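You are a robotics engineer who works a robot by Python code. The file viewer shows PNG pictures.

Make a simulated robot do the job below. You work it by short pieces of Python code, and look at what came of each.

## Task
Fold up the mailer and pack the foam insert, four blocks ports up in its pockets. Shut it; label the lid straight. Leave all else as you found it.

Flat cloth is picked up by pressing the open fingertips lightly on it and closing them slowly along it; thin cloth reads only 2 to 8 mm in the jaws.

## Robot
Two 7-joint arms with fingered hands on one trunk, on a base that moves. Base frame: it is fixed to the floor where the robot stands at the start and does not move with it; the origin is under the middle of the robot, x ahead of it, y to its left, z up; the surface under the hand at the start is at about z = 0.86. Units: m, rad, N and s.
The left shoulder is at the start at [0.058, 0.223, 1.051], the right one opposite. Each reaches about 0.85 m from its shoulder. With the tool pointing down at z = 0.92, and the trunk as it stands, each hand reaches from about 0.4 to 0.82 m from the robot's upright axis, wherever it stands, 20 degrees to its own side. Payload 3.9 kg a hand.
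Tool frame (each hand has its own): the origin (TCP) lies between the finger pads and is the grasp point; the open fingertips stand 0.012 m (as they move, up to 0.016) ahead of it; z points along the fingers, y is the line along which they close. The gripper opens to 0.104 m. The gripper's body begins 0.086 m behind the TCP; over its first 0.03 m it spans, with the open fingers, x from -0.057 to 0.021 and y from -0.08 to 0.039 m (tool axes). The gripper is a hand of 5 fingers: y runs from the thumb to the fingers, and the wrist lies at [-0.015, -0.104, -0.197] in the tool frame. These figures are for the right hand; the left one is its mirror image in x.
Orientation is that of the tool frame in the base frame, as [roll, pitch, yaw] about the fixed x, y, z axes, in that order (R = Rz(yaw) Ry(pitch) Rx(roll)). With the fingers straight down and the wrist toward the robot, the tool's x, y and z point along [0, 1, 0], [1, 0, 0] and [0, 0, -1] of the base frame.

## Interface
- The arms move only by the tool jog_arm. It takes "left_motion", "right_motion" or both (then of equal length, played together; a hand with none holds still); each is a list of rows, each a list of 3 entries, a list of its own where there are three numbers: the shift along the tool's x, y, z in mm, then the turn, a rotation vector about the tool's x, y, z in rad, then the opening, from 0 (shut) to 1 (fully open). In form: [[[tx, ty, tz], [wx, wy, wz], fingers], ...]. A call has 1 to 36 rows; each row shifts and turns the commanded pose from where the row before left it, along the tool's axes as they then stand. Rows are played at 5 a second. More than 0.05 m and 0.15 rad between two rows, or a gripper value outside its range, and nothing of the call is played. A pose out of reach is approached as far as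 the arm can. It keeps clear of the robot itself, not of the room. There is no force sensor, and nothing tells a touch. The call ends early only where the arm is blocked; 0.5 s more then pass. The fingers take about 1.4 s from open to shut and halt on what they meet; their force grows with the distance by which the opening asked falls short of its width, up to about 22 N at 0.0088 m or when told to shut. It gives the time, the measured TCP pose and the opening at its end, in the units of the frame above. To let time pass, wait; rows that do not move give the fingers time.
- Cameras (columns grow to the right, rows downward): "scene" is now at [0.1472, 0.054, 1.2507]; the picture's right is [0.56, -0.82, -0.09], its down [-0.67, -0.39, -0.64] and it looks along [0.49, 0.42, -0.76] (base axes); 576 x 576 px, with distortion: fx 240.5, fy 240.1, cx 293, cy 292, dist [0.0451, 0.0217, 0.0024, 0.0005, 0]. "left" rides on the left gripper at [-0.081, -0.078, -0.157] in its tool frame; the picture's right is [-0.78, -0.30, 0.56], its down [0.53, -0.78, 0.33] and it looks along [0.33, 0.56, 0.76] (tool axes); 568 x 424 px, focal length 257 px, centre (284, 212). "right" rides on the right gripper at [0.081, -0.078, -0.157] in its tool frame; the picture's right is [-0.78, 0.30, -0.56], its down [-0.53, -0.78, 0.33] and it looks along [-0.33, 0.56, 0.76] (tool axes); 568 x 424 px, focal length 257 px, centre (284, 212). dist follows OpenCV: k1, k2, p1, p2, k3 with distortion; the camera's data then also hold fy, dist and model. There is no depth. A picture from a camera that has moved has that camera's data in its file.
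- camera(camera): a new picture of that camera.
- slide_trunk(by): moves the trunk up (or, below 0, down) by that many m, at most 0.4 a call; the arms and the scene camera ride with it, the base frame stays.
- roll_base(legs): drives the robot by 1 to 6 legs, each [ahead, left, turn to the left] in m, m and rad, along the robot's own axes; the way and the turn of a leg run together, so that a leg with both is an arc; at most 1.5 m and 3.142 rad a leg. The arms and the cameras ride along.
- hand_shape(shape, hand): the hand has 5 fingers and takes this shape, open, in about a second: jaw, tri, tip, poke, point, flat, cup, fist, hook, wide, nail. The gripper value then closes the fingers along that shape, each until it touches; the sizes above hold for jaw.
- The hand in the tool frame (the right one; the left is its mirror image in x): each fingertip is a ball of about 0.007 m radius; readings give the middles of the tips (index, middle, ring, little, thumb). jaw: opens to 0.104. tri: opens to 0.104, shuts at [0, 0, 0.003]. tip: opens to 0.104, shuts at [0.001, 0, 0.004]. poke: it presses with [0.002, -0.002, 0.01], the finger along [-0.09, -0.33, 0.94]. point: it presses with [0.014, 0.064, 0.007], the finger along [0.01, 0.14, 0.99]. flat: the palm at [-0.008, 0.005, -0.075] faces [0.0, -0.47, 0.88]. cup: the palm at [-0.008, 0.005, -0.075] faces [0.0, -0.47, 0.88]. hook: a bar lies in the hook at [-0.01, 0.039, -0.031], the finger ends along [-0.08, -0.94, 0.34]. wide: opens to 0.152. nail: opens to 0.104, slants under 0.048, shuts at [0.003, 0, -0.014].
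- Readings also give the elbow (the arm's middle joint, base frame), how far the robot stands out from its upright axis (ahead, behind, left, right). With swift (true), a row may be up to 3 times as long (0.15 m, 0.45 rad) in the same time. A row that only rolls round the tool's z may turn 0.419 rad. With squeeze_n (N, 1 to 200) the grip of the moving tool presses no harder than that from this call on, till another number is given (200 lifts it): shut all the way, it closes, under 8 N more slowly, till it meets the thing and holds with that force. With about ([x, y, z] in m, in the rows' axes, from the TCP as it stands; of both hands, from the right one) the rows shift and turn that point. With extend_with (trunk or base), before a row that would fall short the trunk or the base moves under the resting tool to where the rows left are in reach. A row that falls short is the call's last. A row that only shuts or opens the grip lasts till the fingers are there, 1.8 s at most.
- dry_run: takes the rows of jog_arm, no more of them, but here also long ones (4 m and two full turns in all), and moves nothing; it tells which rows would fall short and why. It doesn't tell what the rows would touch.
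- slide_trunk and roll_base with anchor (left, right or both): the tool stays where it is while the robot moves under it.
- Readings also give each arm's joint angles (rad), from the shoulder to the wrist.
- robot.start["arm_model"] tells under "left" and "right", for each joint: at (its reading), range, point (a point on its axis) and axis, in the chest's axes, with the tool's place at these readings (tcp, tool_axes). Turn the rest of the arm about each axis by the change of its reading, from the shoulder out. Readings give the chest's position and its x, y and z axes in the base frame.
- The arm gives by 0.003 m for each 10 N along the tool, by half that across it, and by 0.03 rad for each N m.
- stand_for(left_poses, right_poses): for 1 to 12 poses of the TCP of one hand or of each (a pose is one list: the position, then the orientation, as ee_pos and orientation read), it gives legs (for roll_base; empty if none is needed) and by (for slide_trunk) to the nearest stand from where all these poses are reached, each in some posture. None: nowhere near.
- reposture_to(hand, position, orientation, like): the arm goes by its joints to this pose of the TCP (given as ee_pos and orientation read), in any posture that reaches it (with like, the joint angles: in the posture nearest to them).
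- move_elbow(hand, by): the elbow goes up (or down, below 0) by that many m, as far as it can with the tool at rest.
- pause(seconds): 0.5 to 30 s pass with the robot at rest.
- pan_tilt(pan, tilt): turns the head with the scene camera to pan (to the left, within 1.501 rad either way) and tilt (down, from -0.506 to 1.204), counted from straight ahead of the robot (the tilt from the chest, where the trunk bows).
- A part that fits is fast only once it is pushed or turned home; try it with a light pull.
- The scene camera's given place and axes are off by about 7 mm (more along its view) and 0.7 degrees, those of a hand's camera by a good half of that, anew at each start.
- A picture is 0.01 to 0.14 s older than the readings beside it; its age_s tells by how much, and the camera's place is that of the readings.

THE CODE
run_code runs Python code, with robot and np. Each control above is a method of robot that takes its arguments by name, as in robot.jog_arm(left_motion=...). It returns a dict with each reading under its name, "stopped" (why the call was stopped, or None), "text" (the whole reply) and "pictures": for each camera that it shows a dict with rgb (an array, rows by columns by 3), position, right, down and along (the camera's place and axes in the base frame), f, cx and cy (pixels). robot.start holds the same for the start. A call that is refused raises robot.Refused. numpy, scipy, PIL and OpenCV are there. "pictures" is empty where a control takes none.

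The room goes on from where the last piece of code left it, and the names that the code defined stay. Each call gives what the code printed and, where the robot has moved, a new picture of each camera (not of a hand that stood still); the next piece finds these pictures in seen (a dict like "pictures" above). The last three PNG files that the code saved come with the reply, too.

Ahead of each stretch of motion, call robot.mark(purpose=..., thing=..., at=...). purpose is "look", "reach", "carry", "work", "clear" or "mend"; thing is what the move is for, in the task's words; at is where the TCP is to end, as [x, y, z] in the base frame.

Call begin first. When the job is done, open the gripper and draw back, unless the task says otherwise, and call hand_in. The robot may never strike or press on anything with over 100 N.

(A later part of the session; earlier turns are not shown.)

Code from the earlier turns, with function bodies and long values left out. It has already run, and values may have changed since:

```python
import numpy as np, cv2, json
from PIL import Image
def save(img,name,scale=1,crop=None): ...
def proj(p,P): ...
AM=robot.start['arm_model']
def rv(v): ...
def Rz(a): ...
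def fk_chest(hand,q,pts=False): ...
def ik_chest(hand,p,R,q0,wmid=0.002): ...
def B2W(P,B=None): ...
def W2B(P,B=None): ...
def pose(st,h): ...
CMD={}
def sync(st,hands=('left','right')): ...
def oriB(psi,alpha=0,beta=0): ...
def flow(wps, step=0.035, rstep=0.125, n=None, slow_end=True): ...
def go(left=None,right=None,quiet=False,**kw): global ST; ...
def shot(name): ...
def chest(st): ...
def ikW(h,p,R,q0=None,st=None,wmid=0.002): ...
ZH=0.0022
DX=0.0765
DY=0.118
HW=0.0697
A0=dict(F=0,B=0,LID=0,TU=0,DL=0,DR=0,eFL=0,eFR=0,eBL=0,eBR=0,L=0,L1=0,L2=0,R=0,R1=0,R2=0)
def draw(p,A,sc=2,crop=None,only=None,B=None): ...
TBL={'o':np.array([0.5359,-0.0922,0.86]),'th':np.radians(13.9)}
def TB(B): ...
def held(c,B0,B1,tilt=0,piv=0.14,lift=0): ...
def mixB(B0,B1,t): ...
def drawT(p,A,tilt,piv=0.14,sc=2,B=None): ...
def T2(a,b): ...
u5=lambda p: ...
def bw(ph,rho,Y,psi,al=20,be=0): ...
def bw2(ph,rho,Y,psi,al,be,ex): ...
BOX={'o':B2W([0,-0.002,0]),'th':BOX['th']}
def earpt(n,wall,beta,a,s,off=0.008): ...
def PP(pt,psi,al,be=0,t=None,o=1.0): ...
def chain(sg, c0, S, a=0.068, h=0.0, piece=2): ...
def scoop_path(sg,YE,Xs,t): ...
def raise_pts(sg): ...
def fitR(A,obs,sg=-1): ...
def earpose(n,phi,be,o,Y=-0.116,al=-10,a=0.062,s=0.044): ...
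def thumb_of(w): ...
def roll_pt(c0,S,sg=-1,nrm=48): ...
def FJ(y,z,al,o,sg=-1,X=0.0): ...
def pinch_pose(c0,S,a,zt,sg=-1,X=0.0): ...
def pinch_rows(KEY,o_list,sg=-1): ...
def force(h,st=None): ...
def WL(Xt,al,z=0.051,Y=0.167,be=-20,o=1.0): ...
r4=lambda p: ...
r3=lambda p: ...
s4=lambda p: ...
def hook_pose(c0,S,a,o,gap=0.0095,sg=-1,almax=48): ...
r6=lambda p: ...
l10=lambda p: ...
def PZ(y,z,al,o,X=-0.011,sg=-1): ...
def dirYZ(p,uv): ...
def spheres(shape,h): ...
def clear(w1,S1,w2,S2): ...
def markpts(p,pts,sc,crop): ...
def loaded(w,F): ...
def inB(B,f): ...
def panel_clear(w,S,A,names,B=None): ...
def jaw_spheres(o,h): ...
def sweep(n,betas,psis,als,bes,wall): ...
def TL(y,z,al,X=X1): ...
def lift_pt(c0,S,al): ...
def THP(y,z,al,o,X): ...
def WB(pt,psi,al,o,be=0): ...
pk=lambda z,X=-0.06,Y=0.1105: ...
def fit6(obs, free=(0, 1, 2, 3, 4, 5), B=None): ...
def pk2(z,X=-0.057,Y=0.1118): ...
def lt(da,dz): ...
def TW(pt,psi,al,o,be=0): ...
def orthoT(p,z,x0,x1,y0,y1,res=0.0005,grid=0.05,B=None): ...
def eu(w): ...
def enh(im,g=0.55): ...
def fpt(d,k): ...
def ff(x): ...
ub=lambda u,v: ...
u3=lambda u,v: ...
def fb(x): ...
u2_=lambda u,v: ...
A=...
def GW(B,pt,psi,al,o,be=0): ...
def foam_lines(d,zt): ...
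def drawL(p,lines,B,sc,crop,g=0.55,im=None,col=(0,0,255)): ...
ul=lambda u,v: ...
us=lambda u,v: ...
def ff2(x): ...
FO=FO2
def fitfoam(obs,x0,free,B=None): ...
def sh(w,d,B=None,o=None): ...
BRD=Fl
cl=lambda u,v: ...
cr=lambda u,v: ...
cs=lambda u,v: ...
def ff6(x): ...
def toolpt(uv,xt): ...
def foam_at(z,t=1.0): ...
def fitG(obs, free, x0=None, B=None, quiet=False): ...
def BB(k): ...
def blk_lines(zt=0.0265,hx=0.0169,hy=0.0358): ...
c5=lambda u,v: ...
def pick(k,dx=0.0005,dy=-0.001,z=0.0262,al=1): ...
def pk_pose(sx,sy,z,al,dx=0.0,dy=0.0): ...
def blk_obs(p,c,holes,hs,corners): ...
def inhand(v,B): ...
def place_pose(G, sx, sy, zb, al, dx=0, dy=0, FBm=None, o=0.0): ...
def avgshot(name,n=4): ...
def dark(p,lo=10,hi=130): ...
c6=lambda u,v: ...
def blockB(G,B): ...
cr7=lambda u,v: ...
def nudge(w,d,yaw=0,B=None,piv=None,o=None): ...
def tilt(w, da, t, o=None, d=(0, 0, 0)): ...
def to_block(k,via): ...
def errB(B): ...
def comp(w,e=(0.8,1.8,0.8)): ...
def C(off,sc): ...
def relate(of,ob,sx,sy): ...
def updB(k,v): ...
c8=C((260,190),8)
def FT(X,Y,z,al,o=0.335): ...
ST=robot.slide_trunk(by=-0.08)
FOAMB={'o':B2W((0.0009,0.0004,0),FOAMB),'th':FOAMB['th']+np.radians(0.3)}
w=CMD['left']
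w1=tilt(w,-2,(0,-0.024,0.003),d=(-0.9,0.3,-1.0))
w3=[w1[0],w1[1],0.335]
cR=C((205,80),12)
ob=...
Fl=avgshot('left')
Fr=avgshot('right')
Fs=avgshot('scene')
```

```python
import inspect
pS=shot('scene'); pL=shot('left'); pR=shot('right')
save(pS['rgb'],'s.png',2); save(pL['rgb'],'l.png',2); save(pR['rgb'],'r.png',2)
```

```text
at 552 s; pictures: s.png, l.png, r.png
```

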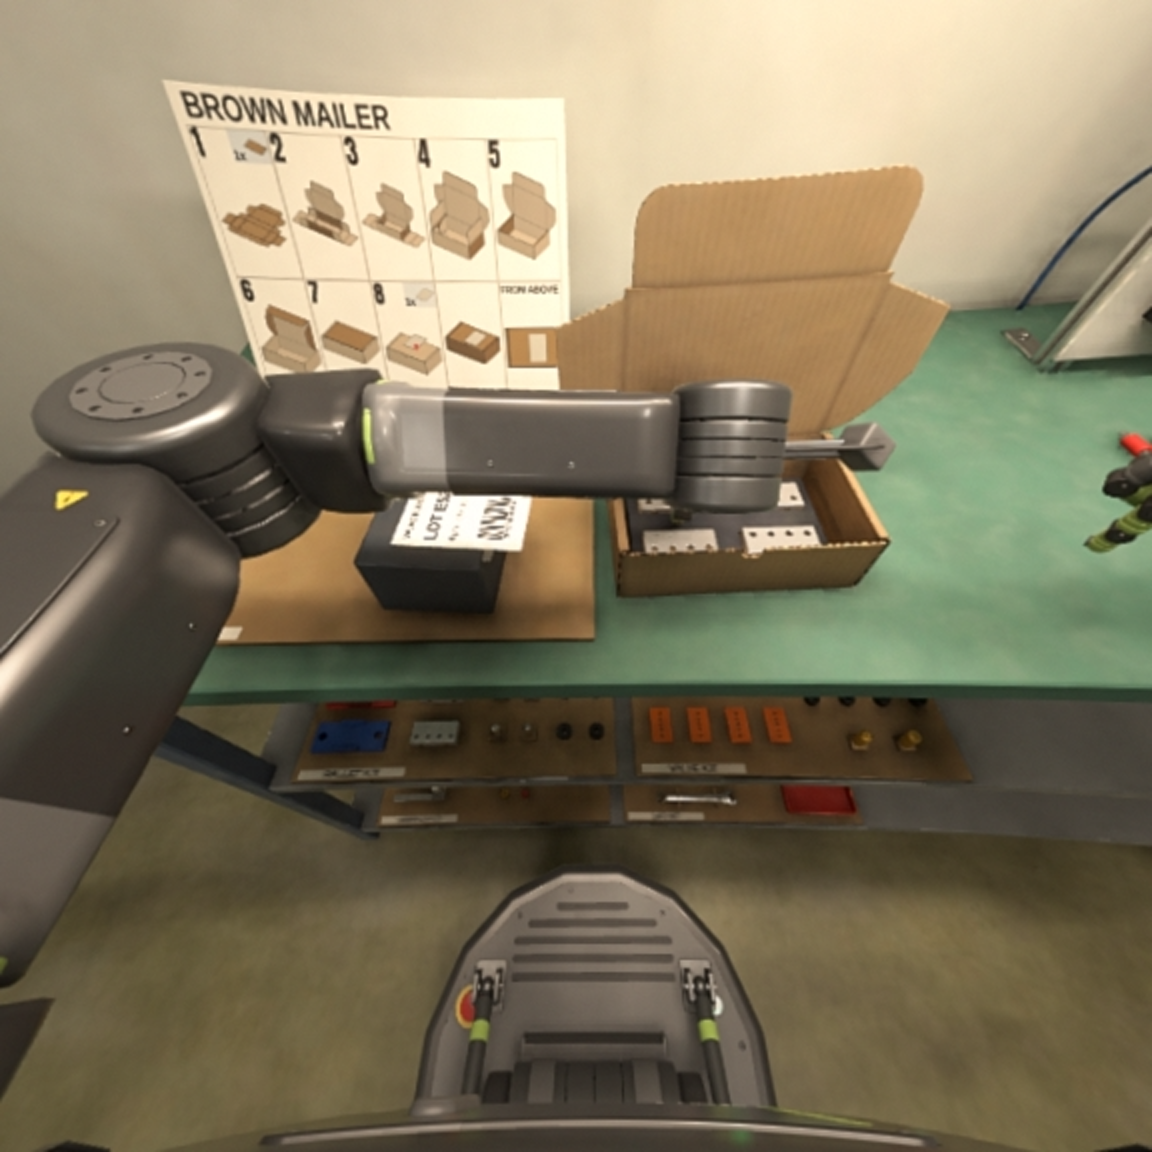

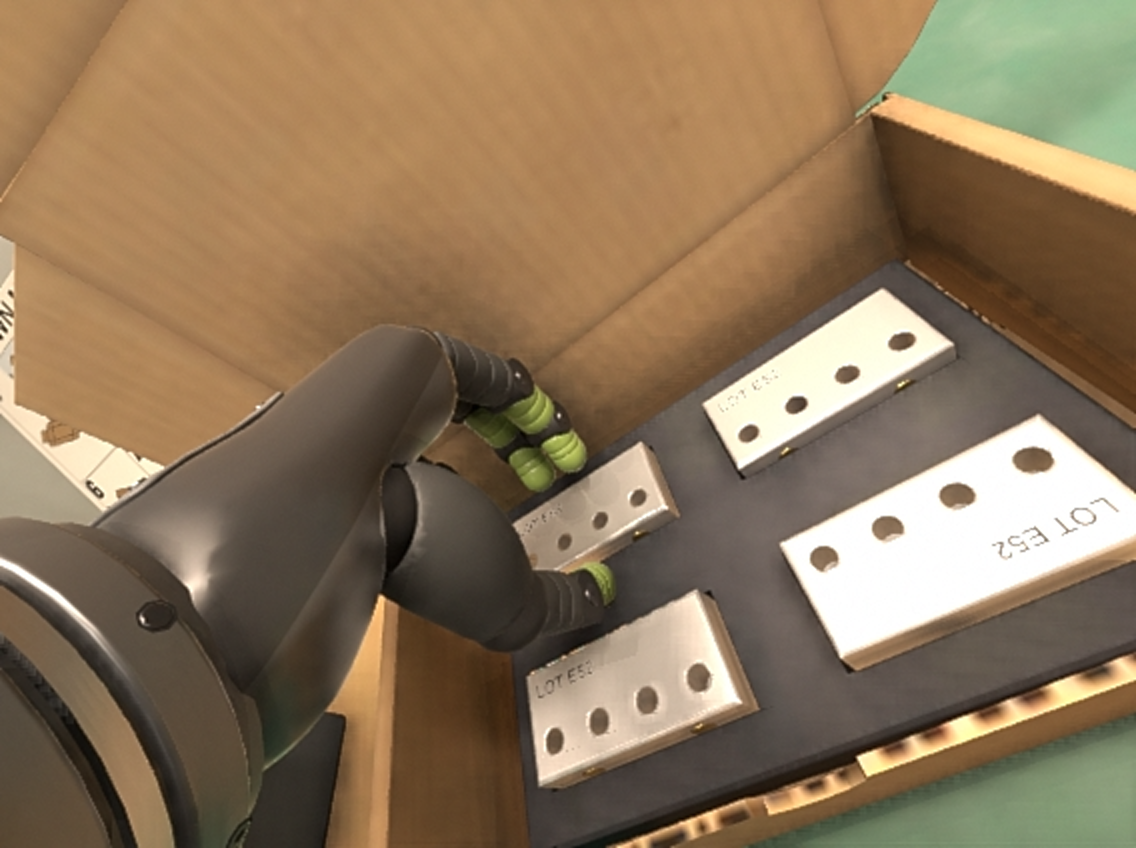

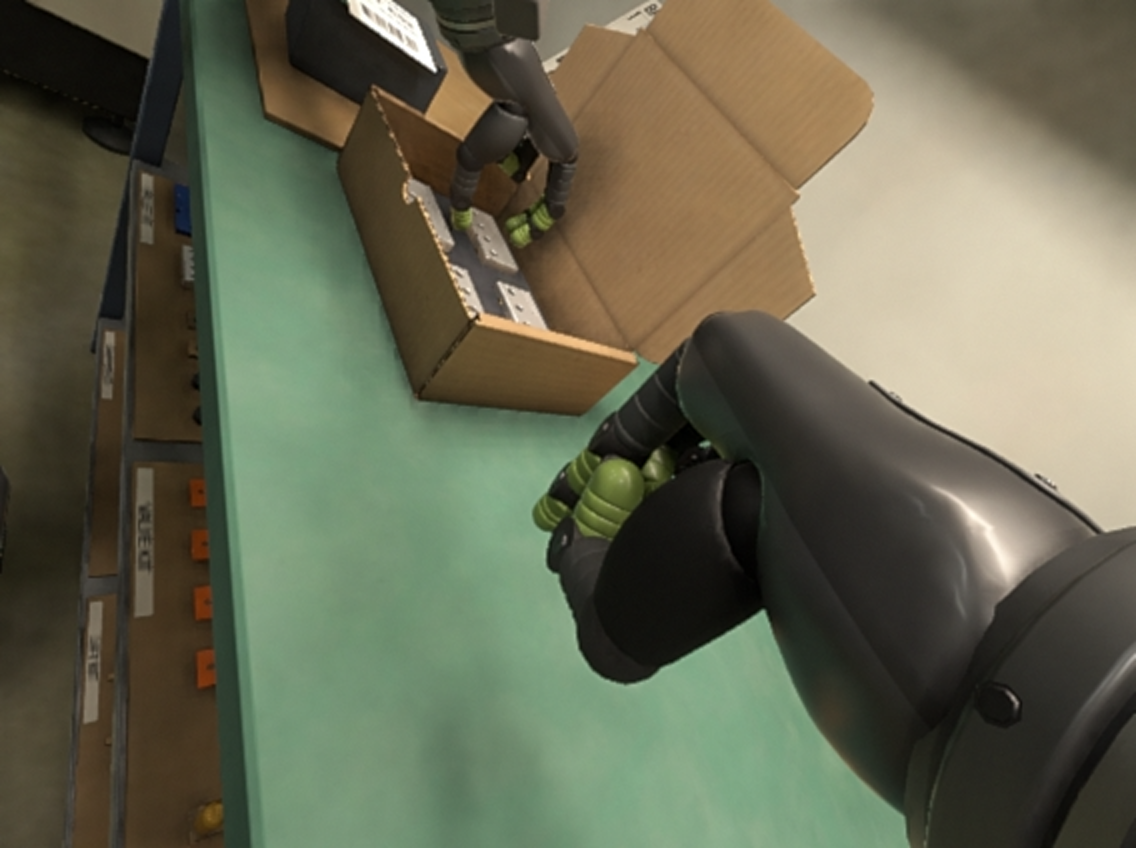

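```python
print(type(BRD), BRD.keys() if isinstance(BRD,dict) else np.shape(BRD))
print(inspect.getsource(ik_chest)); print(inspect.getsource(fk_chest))
for h in('left','right'):
    print(h,robot.start['arm_model'][h])
print(ST['text'])
print(A0,ZH,DX,DY,HW)
save(BRD['rgb'],'brd.png',2)
```

```text
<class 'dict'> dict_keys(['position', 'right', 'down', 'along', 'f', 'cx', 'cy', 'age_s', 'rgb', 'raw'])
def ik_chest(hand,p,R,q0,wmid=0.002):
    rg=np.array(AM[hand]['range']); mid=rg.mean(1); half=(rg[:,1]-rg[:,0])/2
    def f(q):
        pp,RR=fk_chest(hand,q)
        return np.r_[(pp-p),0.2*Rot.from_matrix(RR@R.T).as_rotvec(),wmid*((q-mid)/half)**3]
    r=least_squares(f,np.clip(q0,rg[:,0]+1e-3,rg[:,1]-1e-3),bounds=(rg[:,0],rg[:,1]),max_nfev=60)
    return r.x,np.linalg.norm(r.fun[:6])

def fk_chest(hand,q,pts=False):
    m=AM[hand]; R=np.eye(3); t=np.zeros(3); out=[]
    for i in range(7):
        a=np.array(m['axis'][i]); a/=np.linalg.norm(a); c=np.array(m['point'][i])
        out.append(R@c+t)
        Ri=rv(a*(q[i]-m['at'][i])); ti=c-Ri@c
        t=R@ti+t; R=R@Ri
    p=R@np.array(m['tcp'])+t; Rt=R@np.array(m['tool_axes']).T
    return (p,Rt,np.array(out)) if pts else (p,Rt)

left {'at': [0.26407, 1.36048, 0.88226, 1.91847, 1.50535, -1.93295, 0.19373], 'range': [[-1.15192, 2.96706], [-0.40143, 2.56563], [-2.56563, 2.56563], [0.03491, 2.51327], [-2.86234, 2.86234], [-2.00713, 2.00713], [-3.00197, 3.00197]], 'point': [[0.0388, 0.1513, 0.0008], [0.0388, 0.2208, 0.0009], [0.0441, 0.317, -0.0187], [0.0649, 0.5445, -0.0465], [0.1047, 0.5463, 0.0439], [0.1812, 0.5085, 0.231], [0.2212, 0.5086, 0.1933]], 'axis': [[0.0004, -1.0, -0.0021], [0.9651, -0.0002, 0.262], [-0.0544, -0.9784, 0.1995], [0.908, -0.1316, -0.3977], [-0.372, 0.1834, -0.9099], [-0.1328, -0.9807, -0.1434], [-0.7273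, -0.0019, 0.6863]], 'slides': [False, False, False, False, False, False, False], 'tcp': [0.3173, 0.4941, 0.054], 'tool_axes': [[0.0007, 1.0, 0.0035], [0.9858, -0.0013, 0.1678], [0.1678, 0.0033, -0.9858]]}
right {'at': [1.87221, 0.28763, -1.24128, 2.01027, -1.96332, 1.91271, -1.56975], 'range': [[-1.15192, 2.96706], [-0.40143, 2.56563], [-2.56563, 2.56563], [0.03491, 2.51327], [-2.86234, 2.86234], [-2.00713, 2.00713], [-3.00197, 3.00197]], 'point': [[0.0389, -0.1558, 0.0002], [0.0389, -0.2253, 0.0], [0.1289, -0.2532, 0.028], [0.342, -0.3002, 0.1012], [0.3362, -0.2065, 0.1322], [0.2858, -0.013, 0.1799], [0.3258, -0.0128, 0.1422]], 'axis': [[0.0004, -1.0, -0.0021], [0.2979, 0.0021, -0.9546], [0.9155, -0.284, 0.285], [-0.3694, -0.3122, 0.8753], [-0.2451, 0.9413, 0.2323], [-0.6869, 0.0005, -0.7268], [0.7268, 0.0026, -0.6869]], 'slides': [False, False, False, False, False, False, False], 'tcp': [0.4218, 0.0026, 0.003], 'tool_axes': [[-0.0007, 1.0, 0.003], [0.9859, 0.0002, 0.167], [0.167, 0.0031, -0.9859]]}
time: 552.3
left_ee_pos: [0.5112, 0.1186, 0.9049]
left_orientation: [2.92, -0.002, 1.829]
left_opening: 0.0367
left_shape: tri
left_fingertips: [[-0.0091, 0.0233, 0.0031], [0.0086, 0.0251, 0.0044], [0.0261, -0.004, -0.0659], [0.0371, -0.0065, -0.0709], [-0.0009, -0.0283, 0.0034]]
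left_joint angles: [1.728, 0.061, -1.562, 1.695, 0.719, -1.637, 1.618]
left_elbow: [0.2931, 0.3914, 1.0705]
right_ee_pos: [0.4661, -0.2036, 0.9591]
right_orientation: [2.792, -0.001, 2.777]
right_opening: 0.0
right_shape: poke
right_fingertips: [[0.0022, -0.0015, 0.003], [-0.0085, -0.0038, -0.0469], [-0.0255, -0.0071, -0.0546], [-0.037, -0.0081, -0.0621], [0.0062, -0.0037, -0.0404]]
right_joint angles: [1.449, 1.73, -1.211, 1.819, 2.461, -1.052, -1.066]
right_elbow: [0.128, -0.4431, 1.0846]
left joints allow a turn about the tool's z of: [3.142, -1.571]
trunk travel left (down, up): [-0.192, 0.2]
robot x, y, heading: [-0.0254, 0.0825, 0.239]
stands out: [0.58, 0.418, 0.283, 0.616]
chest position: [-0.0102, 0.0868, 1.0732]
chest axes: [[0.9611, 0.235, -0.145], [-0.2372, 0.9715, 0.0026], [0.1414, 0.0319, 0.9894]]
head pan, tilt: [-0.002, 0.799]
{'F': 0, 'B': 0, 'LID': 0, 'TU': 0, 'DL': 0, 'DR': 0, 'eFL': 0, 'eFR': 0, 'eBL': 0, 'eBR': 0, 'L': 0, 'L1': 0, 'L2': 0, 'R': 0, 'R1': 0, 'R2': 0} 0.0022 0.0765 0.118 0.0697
at 552 s; pictures: brd.png
```

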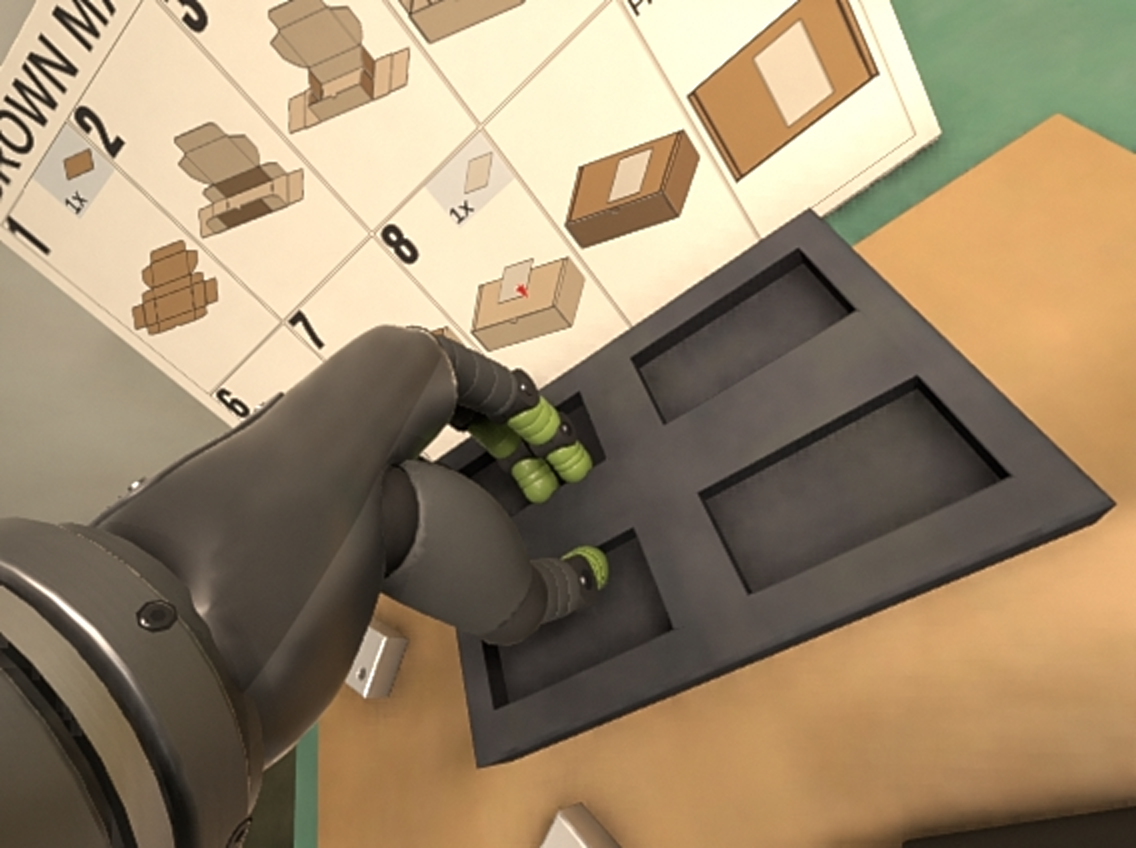

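```python
save(BRD['rgb'],'b1.png',8,(335,0,455,100))
save(pS['rgb'],'b2.png',10,(215,135,295,200))
```

```text
at 552 s; pictures: b1.png, b2.png
```

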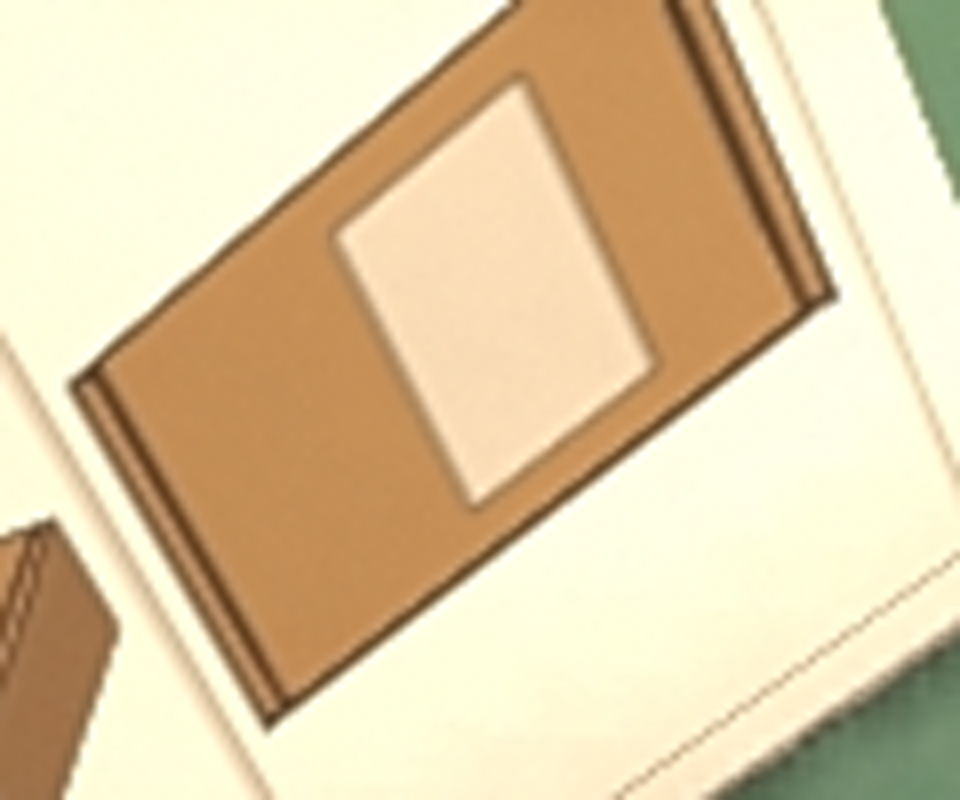

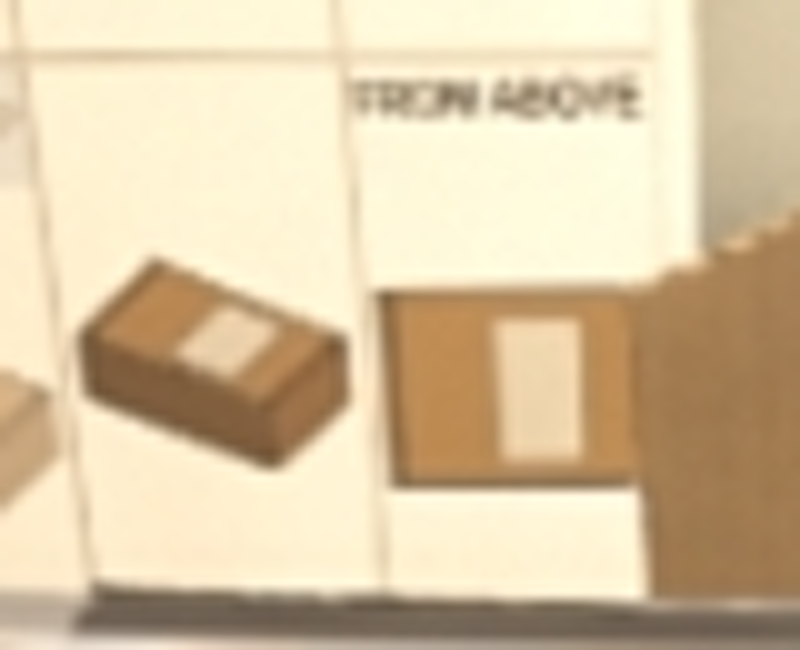

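```python
def isect(a,b,c,d):
    l1=np.cross([*a,1],[*b,1]); l2=np.cross([*c,1],[*d,1]); x=np.cross(l1,l2); return x[:2]/x[2]
TRc=isect((72,383),(520,0),(835,295),(710,0))
Hh=cv2.getPerspectiveTransform(np.float32([(72,383),TRc,(835,295),(268,727)]),np.float32([(77.5,119),(77.5,-119),(-77.5,-119),(-77.5,119)]))
print(cv2.perspectiveTransform(np.float32([[(333,235),(523,75),(658,365),(473,510)]]),Hh).round(1))
print('box in TBL',W2B(BOX['o'],TBL),np.degrees(BOX['th']-TBL['th']))
print('robot in BOX',W2B([-0.0254,0.0825,0.86]),np.degrees(0.239-BOX['th']),'chest',W2B(ST['chest position']))
```

```text
[[[ 56.9  18. ]
  [ 56.9 -58.2]
  [-57.4 -58.5]
  [-58.1  17.9]]]
box in TBL [0.0034 0.1587 0.    ] 1.957596737786177
robot in BOX [-0.501   0.1629  0.    ] -2.1639054341595028 chest [-0.4852  0.1629  0.2132]
at 552 s; pictures: none, as the robot has not moved
```

```python
fT=np.array([0,0.88,0.47]); fT/=np.linalg.norm(fT); nT=np.array([0,-fT[2],fT[1]]); xT=np.array([1.,0,0])
FT={'right':np.array([-0.008,0.106,-0.019]),'left':np.array([0.008,0.106,-0.019])}
def Rfn(f,n):
    f=np.array(f,float); f/=np.linalg.norm(f); n=np.array(n,float); n-=f*(n@f); n/=np.linalg.norm(n)
    return Rz(BOX['th'])@np.c_[np.cross(f,n),f,n]@np.c_[xT,fT,nT].T
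def FLp(h,pt,R,o=1.0): return [B2W(pt)-R@FT[h],R,o]
def Rside(h,pitch,conv,roll=0):
    sg=1 if h=='left' else -1
    R=rv([0,0,-sg*np.radians(conv)])@rv([0,np.radians(pitch),0])@rv([sg*np.radians(roll),0,0])
    return Rfn(R@[1,0,0],R@[0,-sg,0])
def stand(dx,dy,dz,dth=0):
    c,Rc=chest(ST); o=np.array([-0.0254,0.0825,0]); Q=Rz(np.radians(dth)); d=Rz(0.239)@np.array([dx,dy,dz])
    s=dict(ST); s['chest position']=list(o+Q@(c-o)+d); s['chest axes']=(Q@Rc).T.tolist(); return s
seqL=[FLp('left',(0.08,0.03,0.295),oriB(0,13)),FLp('left',(0.02,0.03,0.24),oriB(0,13)),FLp('left',(0.005,0.03,0.175),oriB(0,20)),
      FLp('left',(0.085,0.18,0.17),Rside('left',40,15)),FLp('left',(0.01,0.116,0.17),Rside('left',40,10)),FLp('left',(-0.04,0.116,0.095),Rside('left',20,10)),
      WB((-0.05,0.03,0.14),0,0,0.7),WB((-0.05,0.03,0.11),0,27,0.5),WB((-0.05,0.03,0.08),0,20,0.8)]
seqR=[FLp('right',(0.085,-0.18,0.17),Rside('right',40,15)),FLp('right',(0.01,-0.116,0.17),Rside('right',40,10)),FLp('right',(-0.04,-0.116,0.095),Rside('right',20,10))]
labR=[TW((-0.045,0.37,0.087),60,52,0.3),WB((-0.045,-0.02,0.095),-30,52,0.)]
labL=[TW((-0.06,0.372,0.087),30,52,0.3),WB((-0.04,0.0,0.095),-60,52,0.)]
def ev(s,verbose=False):
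    out=[]
    for nm,h,seq,q in(('L','left',seqL,None),('R','right',seqR,None),('labR','right',seqR[-1:]+labR,None),('labL','left',seqL[-1:]+labL,None)):
        q=np.array(ST[h+'_joint angles']); rg=np.array(AM[h]['range']); worst=9; emax=0
        for w in seq:
            q,e,W=ikW(h,w[0],w[1],q,s); m=np.minimum(q-rg[:,0],rg[:,1]-q); worst=min(worst,m.min()); emax=max(emax,e)
            if verbose: print(nm,np.round(q,2),'e%.4f'%e,'el',np.round(W[3],2),'wr',np.round(W[5],2))
        out.append('%s %.2f/%.3f'%(nm,worst,emax))
    return '  '.join(out)
for dx in(0,-0.06,-0.12):
    for dy in(0,-0.08,-0.14):
        for dz in(0.0,0.1,0.18):
            print(dx,dy,dz,ev(stand(dx,dy,dz)))
```

```text
0 0 0.0 L 0.00/0.005  R 0.00/0.000  labR 0.00/0.000  labL 0.00/0.000
0 0 0.1 L 0.09/0.000  R 0.10/0.000  labR 0.10/0.000  labL 0.00/0.007
0 0 0.18 L 0.13/0.000  R 0.26/0.000  labR 0.27/0.000  labL 0.21/0.000
0 -0.08 0.0 L 0.00/0.047  R 0.00/0.028  labR 0.00/0.028  labL 0.00/0.000
0 -0.08 0.1 L 0.00/0.011  R 0.00/0.003  labR 0.00/0.003  labL 0.00/0.020
0 -0.08 0.18 L 0.14/0.000  R 0.17/0.000  labR 0.17/0.000  labL 0.22/0.000
0 -0.14 0.0 L 0.00/0.053  R 0.00/0.039  labR 0.00/0.039  labL 0.00/0.003
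0 -0.14 0.1 L 0.00/0.020  R 0.00/0.011  labR 0.00/0.011  labL 0.18/0.000
0 -0.14 0.18 L 0.10/0.000  R 0.14/0.000  labR 0.14/0.000  labL 0.33/0.000
-0.06 0 0.0 L 0.14/0.000  R 0.17/0.000  labR 0.17/0.000  labL 0.00/0.000
-0.06 0 0.1 L 0.24/0.000  R 0.26/0.000  labR 0.26/0.000  labL 0.00/0.000
-0.06 0 0.18 L 0.22/0.000  R 0.41/0.000  labR 0.41/0.000  labL 0.37/0.000
-0.06 -0.08 0.0 L 0.01/0.000  R 0.05/0.000  labR 0.00/0.016  labL 0.00/0.000
-0.06 -0.08 0.1 L 0.12/0.000  R 0.16/0.000  labR 0.13/0.000  labL 0.00/0.004
-0.06 -0.08 0.18 L 0.23/0.000  R 0.32/0.000  labR 0.32/0.000  labL 0.38/0.000
-0.06 -0.14 0.0 L 0.00/0.007  R 0.02/0.000  labR 0.00/0.007  labL 0.00/0.000
-0.06 -0.14 0.1 L 0.08/0.000  R 0.13/0.000  labR 0.06/0.000  labL 0.34/0.000
-0.06 -0.14 0.18 L 0.24/0.000  R 0.29/0.000  labR 0.29/0.000  labL 0.44/0.000
-0.12 0 0.0 L 0.27/0.000  R 0.36/0.000  labR 0.36/0.000  labL 0.00/0.000
-0.12 0 0.1 L 0.32/0.000  R 0.44/0.000  labR 0.44/0.000  labL 0.00/0.000
-0.12 0 0.18 L 0.33/0.000  R 0.58/0.000  labR 0.58/0.000  labL 0.35/0.000
-0.12 -0.08 0.0 L 0.21/0.000  R 0.26/0.000  labR 0.00/0.002  labL 0.00/0.000
-0.12 -0.08 0.1 L 0.31/0.000  R 0.35/0.000  labR 0.22/0.000  labL 0.46/0.000
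-0.12 -0.08 0.18 L 0.36/0.000  R 0.49/0.000  labR 0.41/0.000  labL 0.53/0.000
-0.12 -0.14 0.0 L 0.18/0.000  R 0.23/0.000  labR 0.00/0.000  labL 0.00/0.000
-0.12 -0.14 0.1 L 0.27/0.000  R 0.32/0.000  labR 0.10/0.000  labL 0.40/0.000
-0.12 -0.14 0.18 L 0.40/0.000  R 0.47/0.000  labR 0.30/0.000  labL 0.58/0.000
at 552 s; pictures: none, as the robot has not moved
```

```python
print(ev(stand(-0.08,-0.08,0.17),True))
print(ev(stand(0,0,0.18),True))
```

```text
L [ 1.93  0.19 -1.68  1.69  0.9  -1.46  1.61] e0.0000 el [-0.2   0.34  0.45] wr [-0.17  0.04  0.42]
L [ 1.89  0.18 -1.78  1.9   0.82 -1.54  1.84] e0.0000 el [-0.2   0.33  0.43] wr [-0.23  0.04  0.37]
L [ 1.46  0.19 -1.68  1.92  0.31 -1.72  1.75] e0.0000 el [-0.21  0.33  0.3 ] wr [-0.25  0.04  0.27]
L [ 0.98  0.63 -0.67  1.81  1.03 -1.1   1.93] e0.0000 el [-0.3   0.48  0.21] wr [-0.1   0.29  0.34]
L [ 0.82  0.38 -0.61  2.1   0.62 -1.38  2.19] e0.0000 el [-0.31  0.41  0.15] wr [-0.19  0.21  0.34]
L [ 0.13  0.27 -0.48  2.2   0.23 -0.79  1.75] e0.0000 el [-0.51  0.38  0.06] wr [-0.28  0.22  0.18]
L [ 1.71  0.21 -1.69  1.67  0.9  -1.43  1.59] e0.0000 el [-0.2   0.34  0.37] wr [-0.15  0.04  0.34]
L [ 1.02  0.19 -1.3   1.84 -0.19 -1.63  1.32] e0.0000 el [-0.27  0.34  0.18] wr [-0.23  0.04  0.24]
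L [ 0.82  0.1  -1.07  1.78 -0.25 -1.56  1.09] e0.0000 el [-0.31  0.31  0.13] wr [-0.22  0.04  0.23]
R [ 1.2   1.   -0.97  1.63  1.65 -0.85  1.49] e0.0000 el [-0.38 -0.41  0.29] wr [-0.1  -0.29  0.34]
R [ 0.8   0.86 -0.53  2.06  1.12 -1.08  1.96] e0.0000 el [-0.4  -0.39  0.21] wr [-0.19 -0.21  0.34]
R [ 0.03  0.59 -0.13  2.16  0.96 -0.67  1.35] e0.0000 el [-0.56 -0.32  0.1 ] wr [-0.28 -0.22  0.18]
labR [ 1.26  1.21 -1.8   2.16  2.42  0.4   0.49] e0.0000 el [-0.43 -0.44  0.31] wr [-0.28 -0.22  0.18]
labR [ 0.91  0.31 -1.24  1.48  0.97  0.03 -0.15] e0.0000 el [-0.32 -0.23  0.15] wr [-0.14  0.02  0.13]
labR [ 0.37  0.01 -0.8   1.73  1.84  1.35 -1.89] e0.0000 el [-0.45 -0.13  0.06] wr [-0.24  0.08  0.13]
labL [ 0.95  0.16 -1.21  1.78 -0.13 -1.59  1.24] e0.0000 el [-0.28  0.33  0.16] wr [-0.22  0.04  0.23]
labL [ 0.27  0.14 -0.72  1.87 -1.27 -1.32  1.26] e0.0000 el [-0.46  0.34  0.06] wr [-0.26  0.13  0.13]
labL [ 0.88  0.51 -1.17  1.6   0.01  0.07  0.85] e0.0000 el [-0.31  0.44  0.17] wr [-0.14  0.2   0.13]
L 0.29/0.000  R 0.35/0.000  labR 0.35/0.000  labL 0.42/0.000
L [ 2.04 -0.06 -1.75  1.72  1.01 -1.55  1.87] e0.0000 el [-0.13  0.33  0.49] wr [-0.17  0.04  0.42]
L [ 1.97 -0.14 -1.82  1.87  0.96 -1.65  2.1 ] e0.0000 el [-0.13  0.31  0.46] wr [-0.23  0.04  0.37]
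L [ 1.57 -0.15 -1.85  1.86  0.49 -1.87  2.05] e0.0000 el [-0.12  0.3   0.34] wr [-0.25  0.04  0.27]
L [ 0.81  0.42 -0.64  2.09  0.7  -1.31  2.13] e0.0000 el [-0.23  0.5   0.16] wr [-0.1   0.29  0.34]
L [ 0.71  0.15 -0.78  2.25  0.3  -1.57  2.3 ] e0.0000 el [-0.25  0.41  0.12] wr [-0.19  0.21  0.34]
L [-0.02  0.14 -0.75  2.25 -0.23 -0.79  1.93] e0.0000 el [-0.48  0.42  0.07] wr [-0.28  0.22  0.18]
L [ 1.76 -0.03 -1.77  1.71  0.95 -1.53  1.86] e0.0000 el [-0.11  0.34  0.4 ] wr [-0.15  0.04  0.34]
L [ 1.16 -0.04 -1.61  1.8  -0.1  -1.88  1.6 ] e0.0001 el [-0.16  0.34  0.22] wr [-0.23  0.04  0.24]
L [ 0.71 -0.11 -1.2   1.75 -0.46 -1.7   1.14] e0.0000 el [-0.26  0.32  0.12] wr [-0.22  0.04  0.23]
R [ 0.85  1.31 -0.7   1.81  1.89 -0.8   1.27] e0.0000 el [-0.39 -0.38  0.32] wr [-0.1  -0.29  0.34]
R [ 0.25  1.26 -0.12  2.25  1.39 -0.82  1.82] e0.0000 el [-0.44 -0.38  0.29] wr [-0.19 -0.21  0.34]
R [-0.55  1.27  0.01  2.24  1.27  0.04  1.37] e0.0000 el [-0.51 -0.37  0.3 ] wr [-0.28 -0.22  0.18]
labR [ 0.2   1.54 -0.89  2.24  1.6   0.34  1.15] e0.0000 el [-0.45 -0.39  0.36] wr [-0.28 -0.22  0.18]
labR [ 0.65  0.58 -1.11  1.84  0.58 -0.01  0.12] e0.0000 el [-0.32 -0.23  0.14] wr [-0.14  0.02  0.13]
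labR [ 0.06  0.19 -0.69  2.06 -1.35 -1.24  1.24] e0.0000 el [-0.47 -0.11  0.06] wr [-0.24  0.08  0.13]
labL [ 0.98 -0.04 -1.44  1.75 -0.17 -1.79  1.43] e0.0001 el [-0.2   0.34  0.17] wr [-0.22  0.04  0.23]
labL [ 0.13 -0.01 -0.91  1.86 -1.53 -1.44  1.28] e0.0000 el [-0.43  0.36  0.06] wr [-0.26  0.13  0.13]
labL [ 0.66  0.34 -1.12  1.75 -0.11 -0.16  0.72] e0.0000 el [-0.27  0.47  0.12] wr [-0.14  0.2   0.13]
L 0.13/0.000  R 0.26/0.000  labR 0.27/0.000  labL 0.21/0.000
at 552 s; pictures: none, as the robot has not moved
```

```python
w0=CMD['left']; print(W2B(w0[0]))
w1=nudge(w0,(-7,0,22)); w2=WB((-0.004,0.045,0.115),0,-1,0.335)
seq=flow([w0,w1,w2],step=0.025)
S=jaw_spheres(0.335,'left')
print([panel_clear(w,S,A,['LID','TU'])['LID'] for w in [w0]+seq])
robot.mark(purpose='clear',thing='block',at=list(map(float,w2[0])))
go(left=seq)
pL=shot('left'); save(draw(pL,A,2),'l.png')
```

```text
[0.0246 0.0528 0.0462]
[0.0053, 0.0104, 0.016, 0.0214, 0.0251]
left tcpB [-0.0028  0.043   0.1132] err mm [ 1.2 -2.  -1.8] rot [ 0.002 -0.001  0.002] open 0.0333 idx [0.0215 0.0348 0.109 ] thb [-0.0277  0.0428  0.1111] q [ 1.86  0.01 -1.39  1.55  1.07 -1.74  1.49]
at 554 s; pictures: scene, left, l.png
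```

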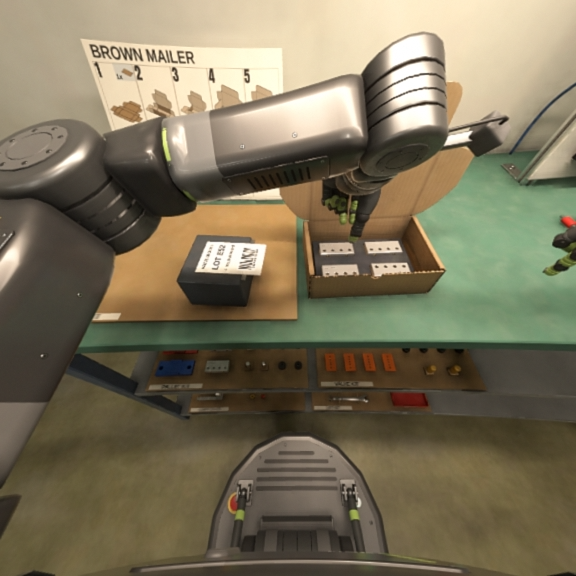

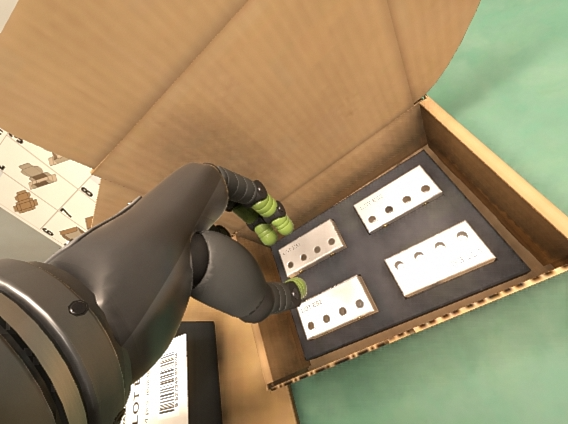

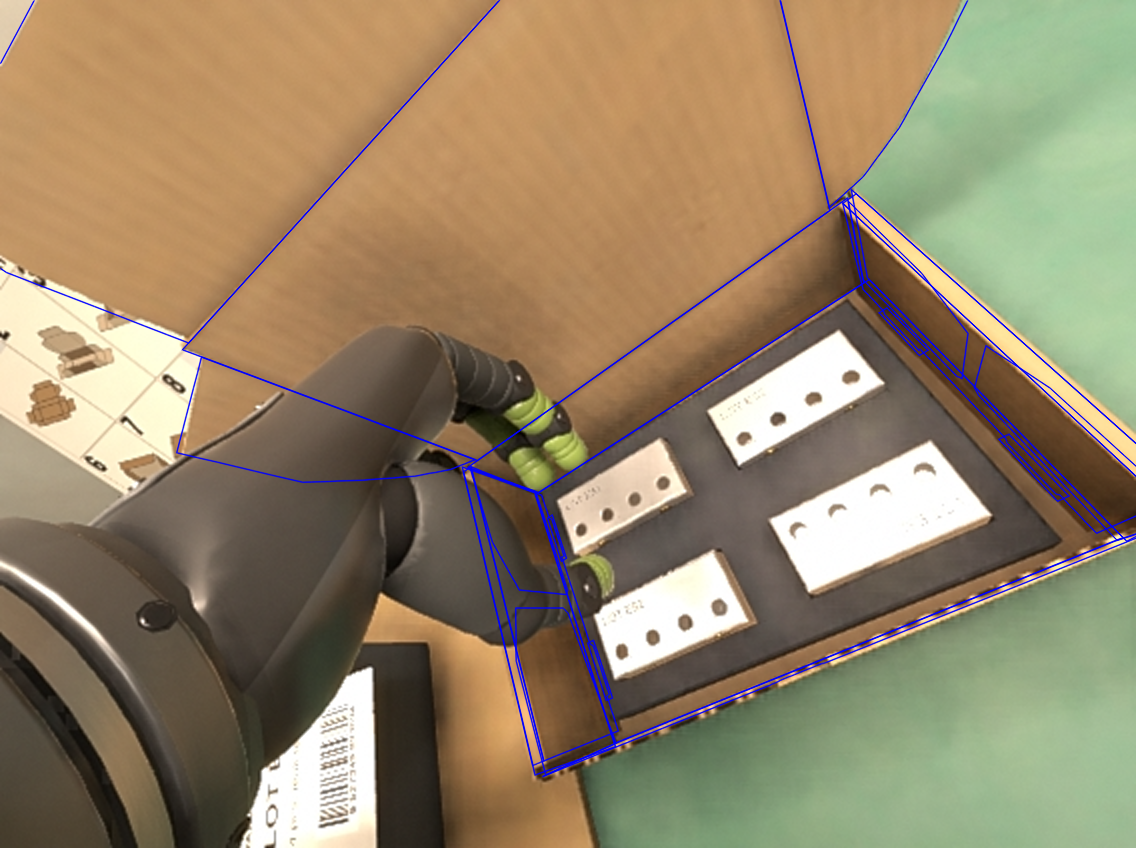

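```python
def orthoB(p,z,x0,x1,y0,y1,ppm=4000,B=None):
    xs=np.arange(x1,x0,-1/ppm); ys=np.arange(y1,y0,-1/ppm); XX,YY=np.meshgrid(xs,ys,indexing='ij')
    uv=proj(p,B2W(np.c_[XX.ravel(),YY.ravel(),np.full(XX.size,z)],B)).reshape(*XX.shape,2).astype(np.float32)
    return cv2.remap(p['rgb'],uv[...,0],uv[...,1],cv2.INTER_CUBIC)
print(W2B(pL['position']))
save(orthoB(pL,0.025,-0.1,0.1,-0.14,0.14),'o.png')
```

```text
[-0.0832 -0.0431  0.2784]
at 554 s; pictures: o.png
```

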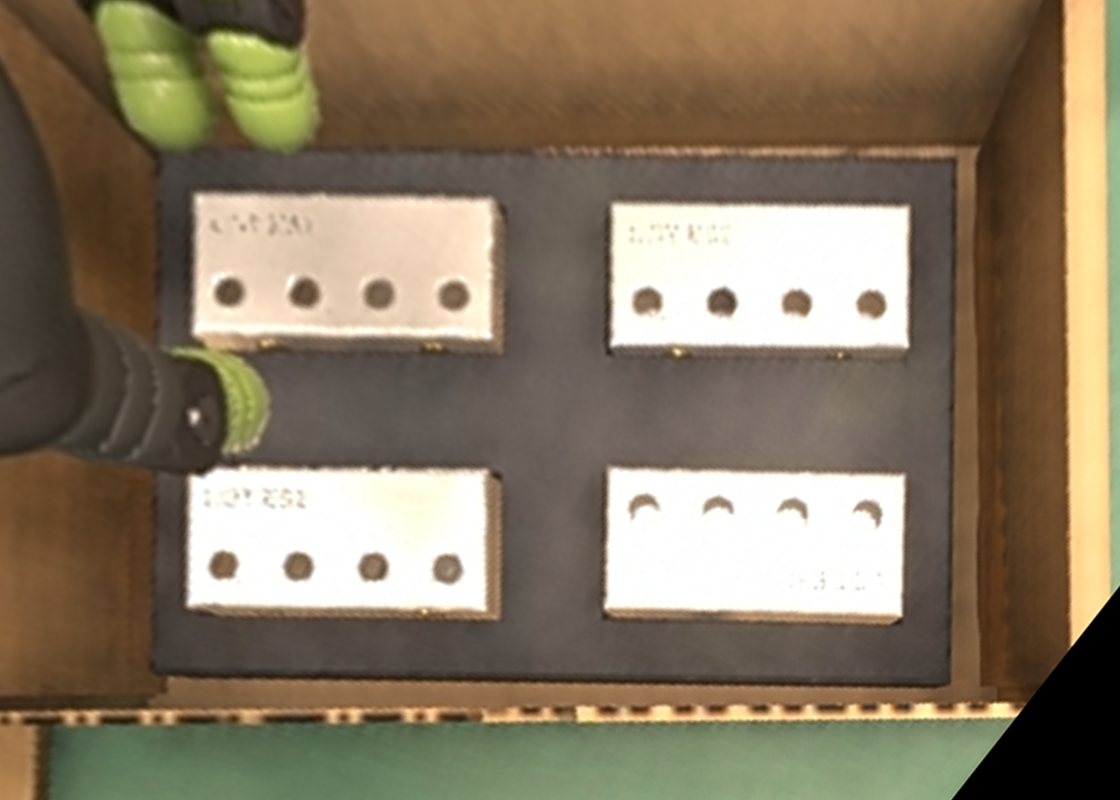

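```python
tgt=FLp('left',(0.08,0.03,0.30),oriB(0,13))
robot.mark(purpose='reach',thing='lid',at=list(map(float,tgt[0])))
ST=robot.roll_base(legs=[[-0.08,-0.08,0.0]]); print(ST['stopped'])
ST=robot.slide_trunk(by=0.17); print(ST['text'])
sync(ST)
print(W2B(pose(ST,'left')[0]),W2B(pose(ST,'right')[0]),W2B(ST['chest position']))
```

```text
None
time: 558.3
left_ee_pos: [0.4289, 0.006, 1.1438]
left_orientation: [-3.122, 0.001, 1.849]
left_opening: 0.0335
left_shape: tri
left_fingertips: [[-0.0083, 0.0243, 0.0038], [0.0086, 0.0251, 0.0044], [0.0245, -0.0073, -0.0551], [0.0355, -0.0079, -0.0615], [-0.0002, -0.0249, 0.0025]]
left_joint angles: [1.408, -0.106, -1.044, 1.412, 0.63, -1.897, 1.168]
left_elbow: [0.2007, 0.235, 1.2031]
right_ee_pos: [0.4067, -0.3022, 1.1282]
right_orientation: [2.793, -0.006, 2.779]
right_opening: 0.0
right_shape: poke
right_fingertips: [[0.0022, -0.0015, 0.003], [-0.0085, -0.0038, -0.0469], [-0.0255, -0.0071, -0.0546], [-0.037, -0.0081, -0.0621], [0.0062, -0.0037, -0.0404]]
right_joint angles: [0.934, 1.611, -0.853, 1.705, 2.435, -1.044, -1.07]
right_elbow: [0.0672, -0.5413, 1.2545]
trunk travel left (down, up): [-0.36, 0.031]
robot x, y, heading: [-0.0794, -0.0131, 0.24]
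stands out: [0.56, 0.325, 0.28, 0.618]
chest position: [-0.1064, -0.0216, 1.2467]
chest axes: [[0.9715, 0.2371, -0.0052], [-0.237, 0.9715, 0.0028], [0.0057, -0.0015, 1.0]]
head pan, tilt: [-0.002, 0.799]
[-0.0849 -0.0348  0.2838] [-0.1904 -0.3252  0.2682] [-0.6073  0.0849  0.3867]
at 558 s; pictures: scene, right, left
```

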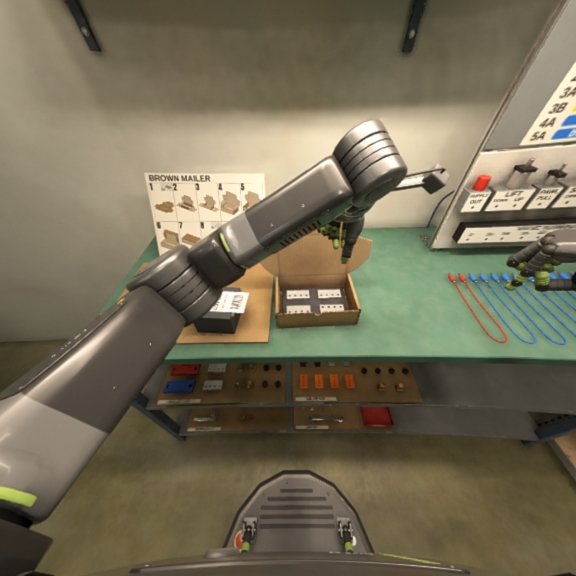

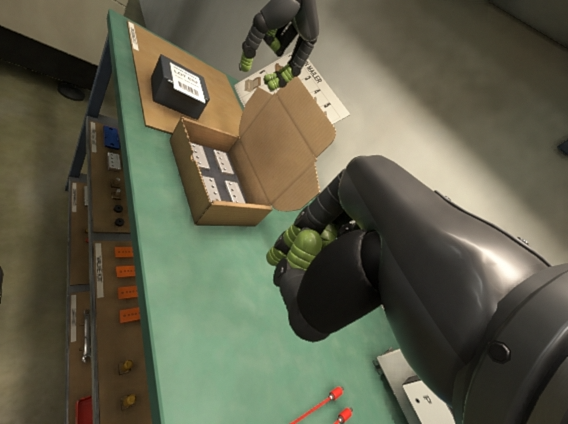

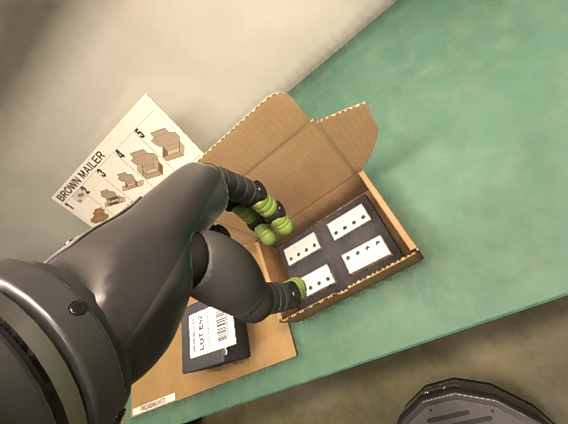

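```python
ST=robot.hand_shape(shape='flat',hand='left'); ST=robot.hand_shape(shape='flat',hand='right')
sync(ST); CMD['left'][2]=1.0; CMD['right'][2]=1.0
print(ST['left_fingertips'],ST['right_fingertips'],ST['left_opening'])
A.update(DL=0,DR=0,LID=0,TU=0)
pS=shot('scene'); pL=shot('left'); pR=shot('right')
save(draw(pS,A,5,(240,190,420,350),only=['F','B','LID','TU','D','L','R']),'s.png'); save(draw(pL,A,3,(150,60,480,360),only=['F','B','LID','TU','D','L','R']),'l.png'); save(draw(pR,A,4,(130,20,380,250),only=['F','B','LID','TU','D','L','R']),'r.png')
```

```text
[[-0.012, 0.0958, -0.0238], [0.0114, 0.1064, -0.0186], [0.0333, 0.0975, -0.0239], [0.055, 0.0759, -0.0363], [-0.0427, 0.0563, -0.0466]] [[0.0095, 0.0932, -0.0206], [-0.0109, 0.0995, -0.0121], [-0.0316, 0.088, -0.0153], [-0.0534, 0.0666, -0.0279], [0.0436, 0.0534, -0.0457]] 0.0002
at 560 s; pictures: scene, left, s.png, l.png, r.png
```

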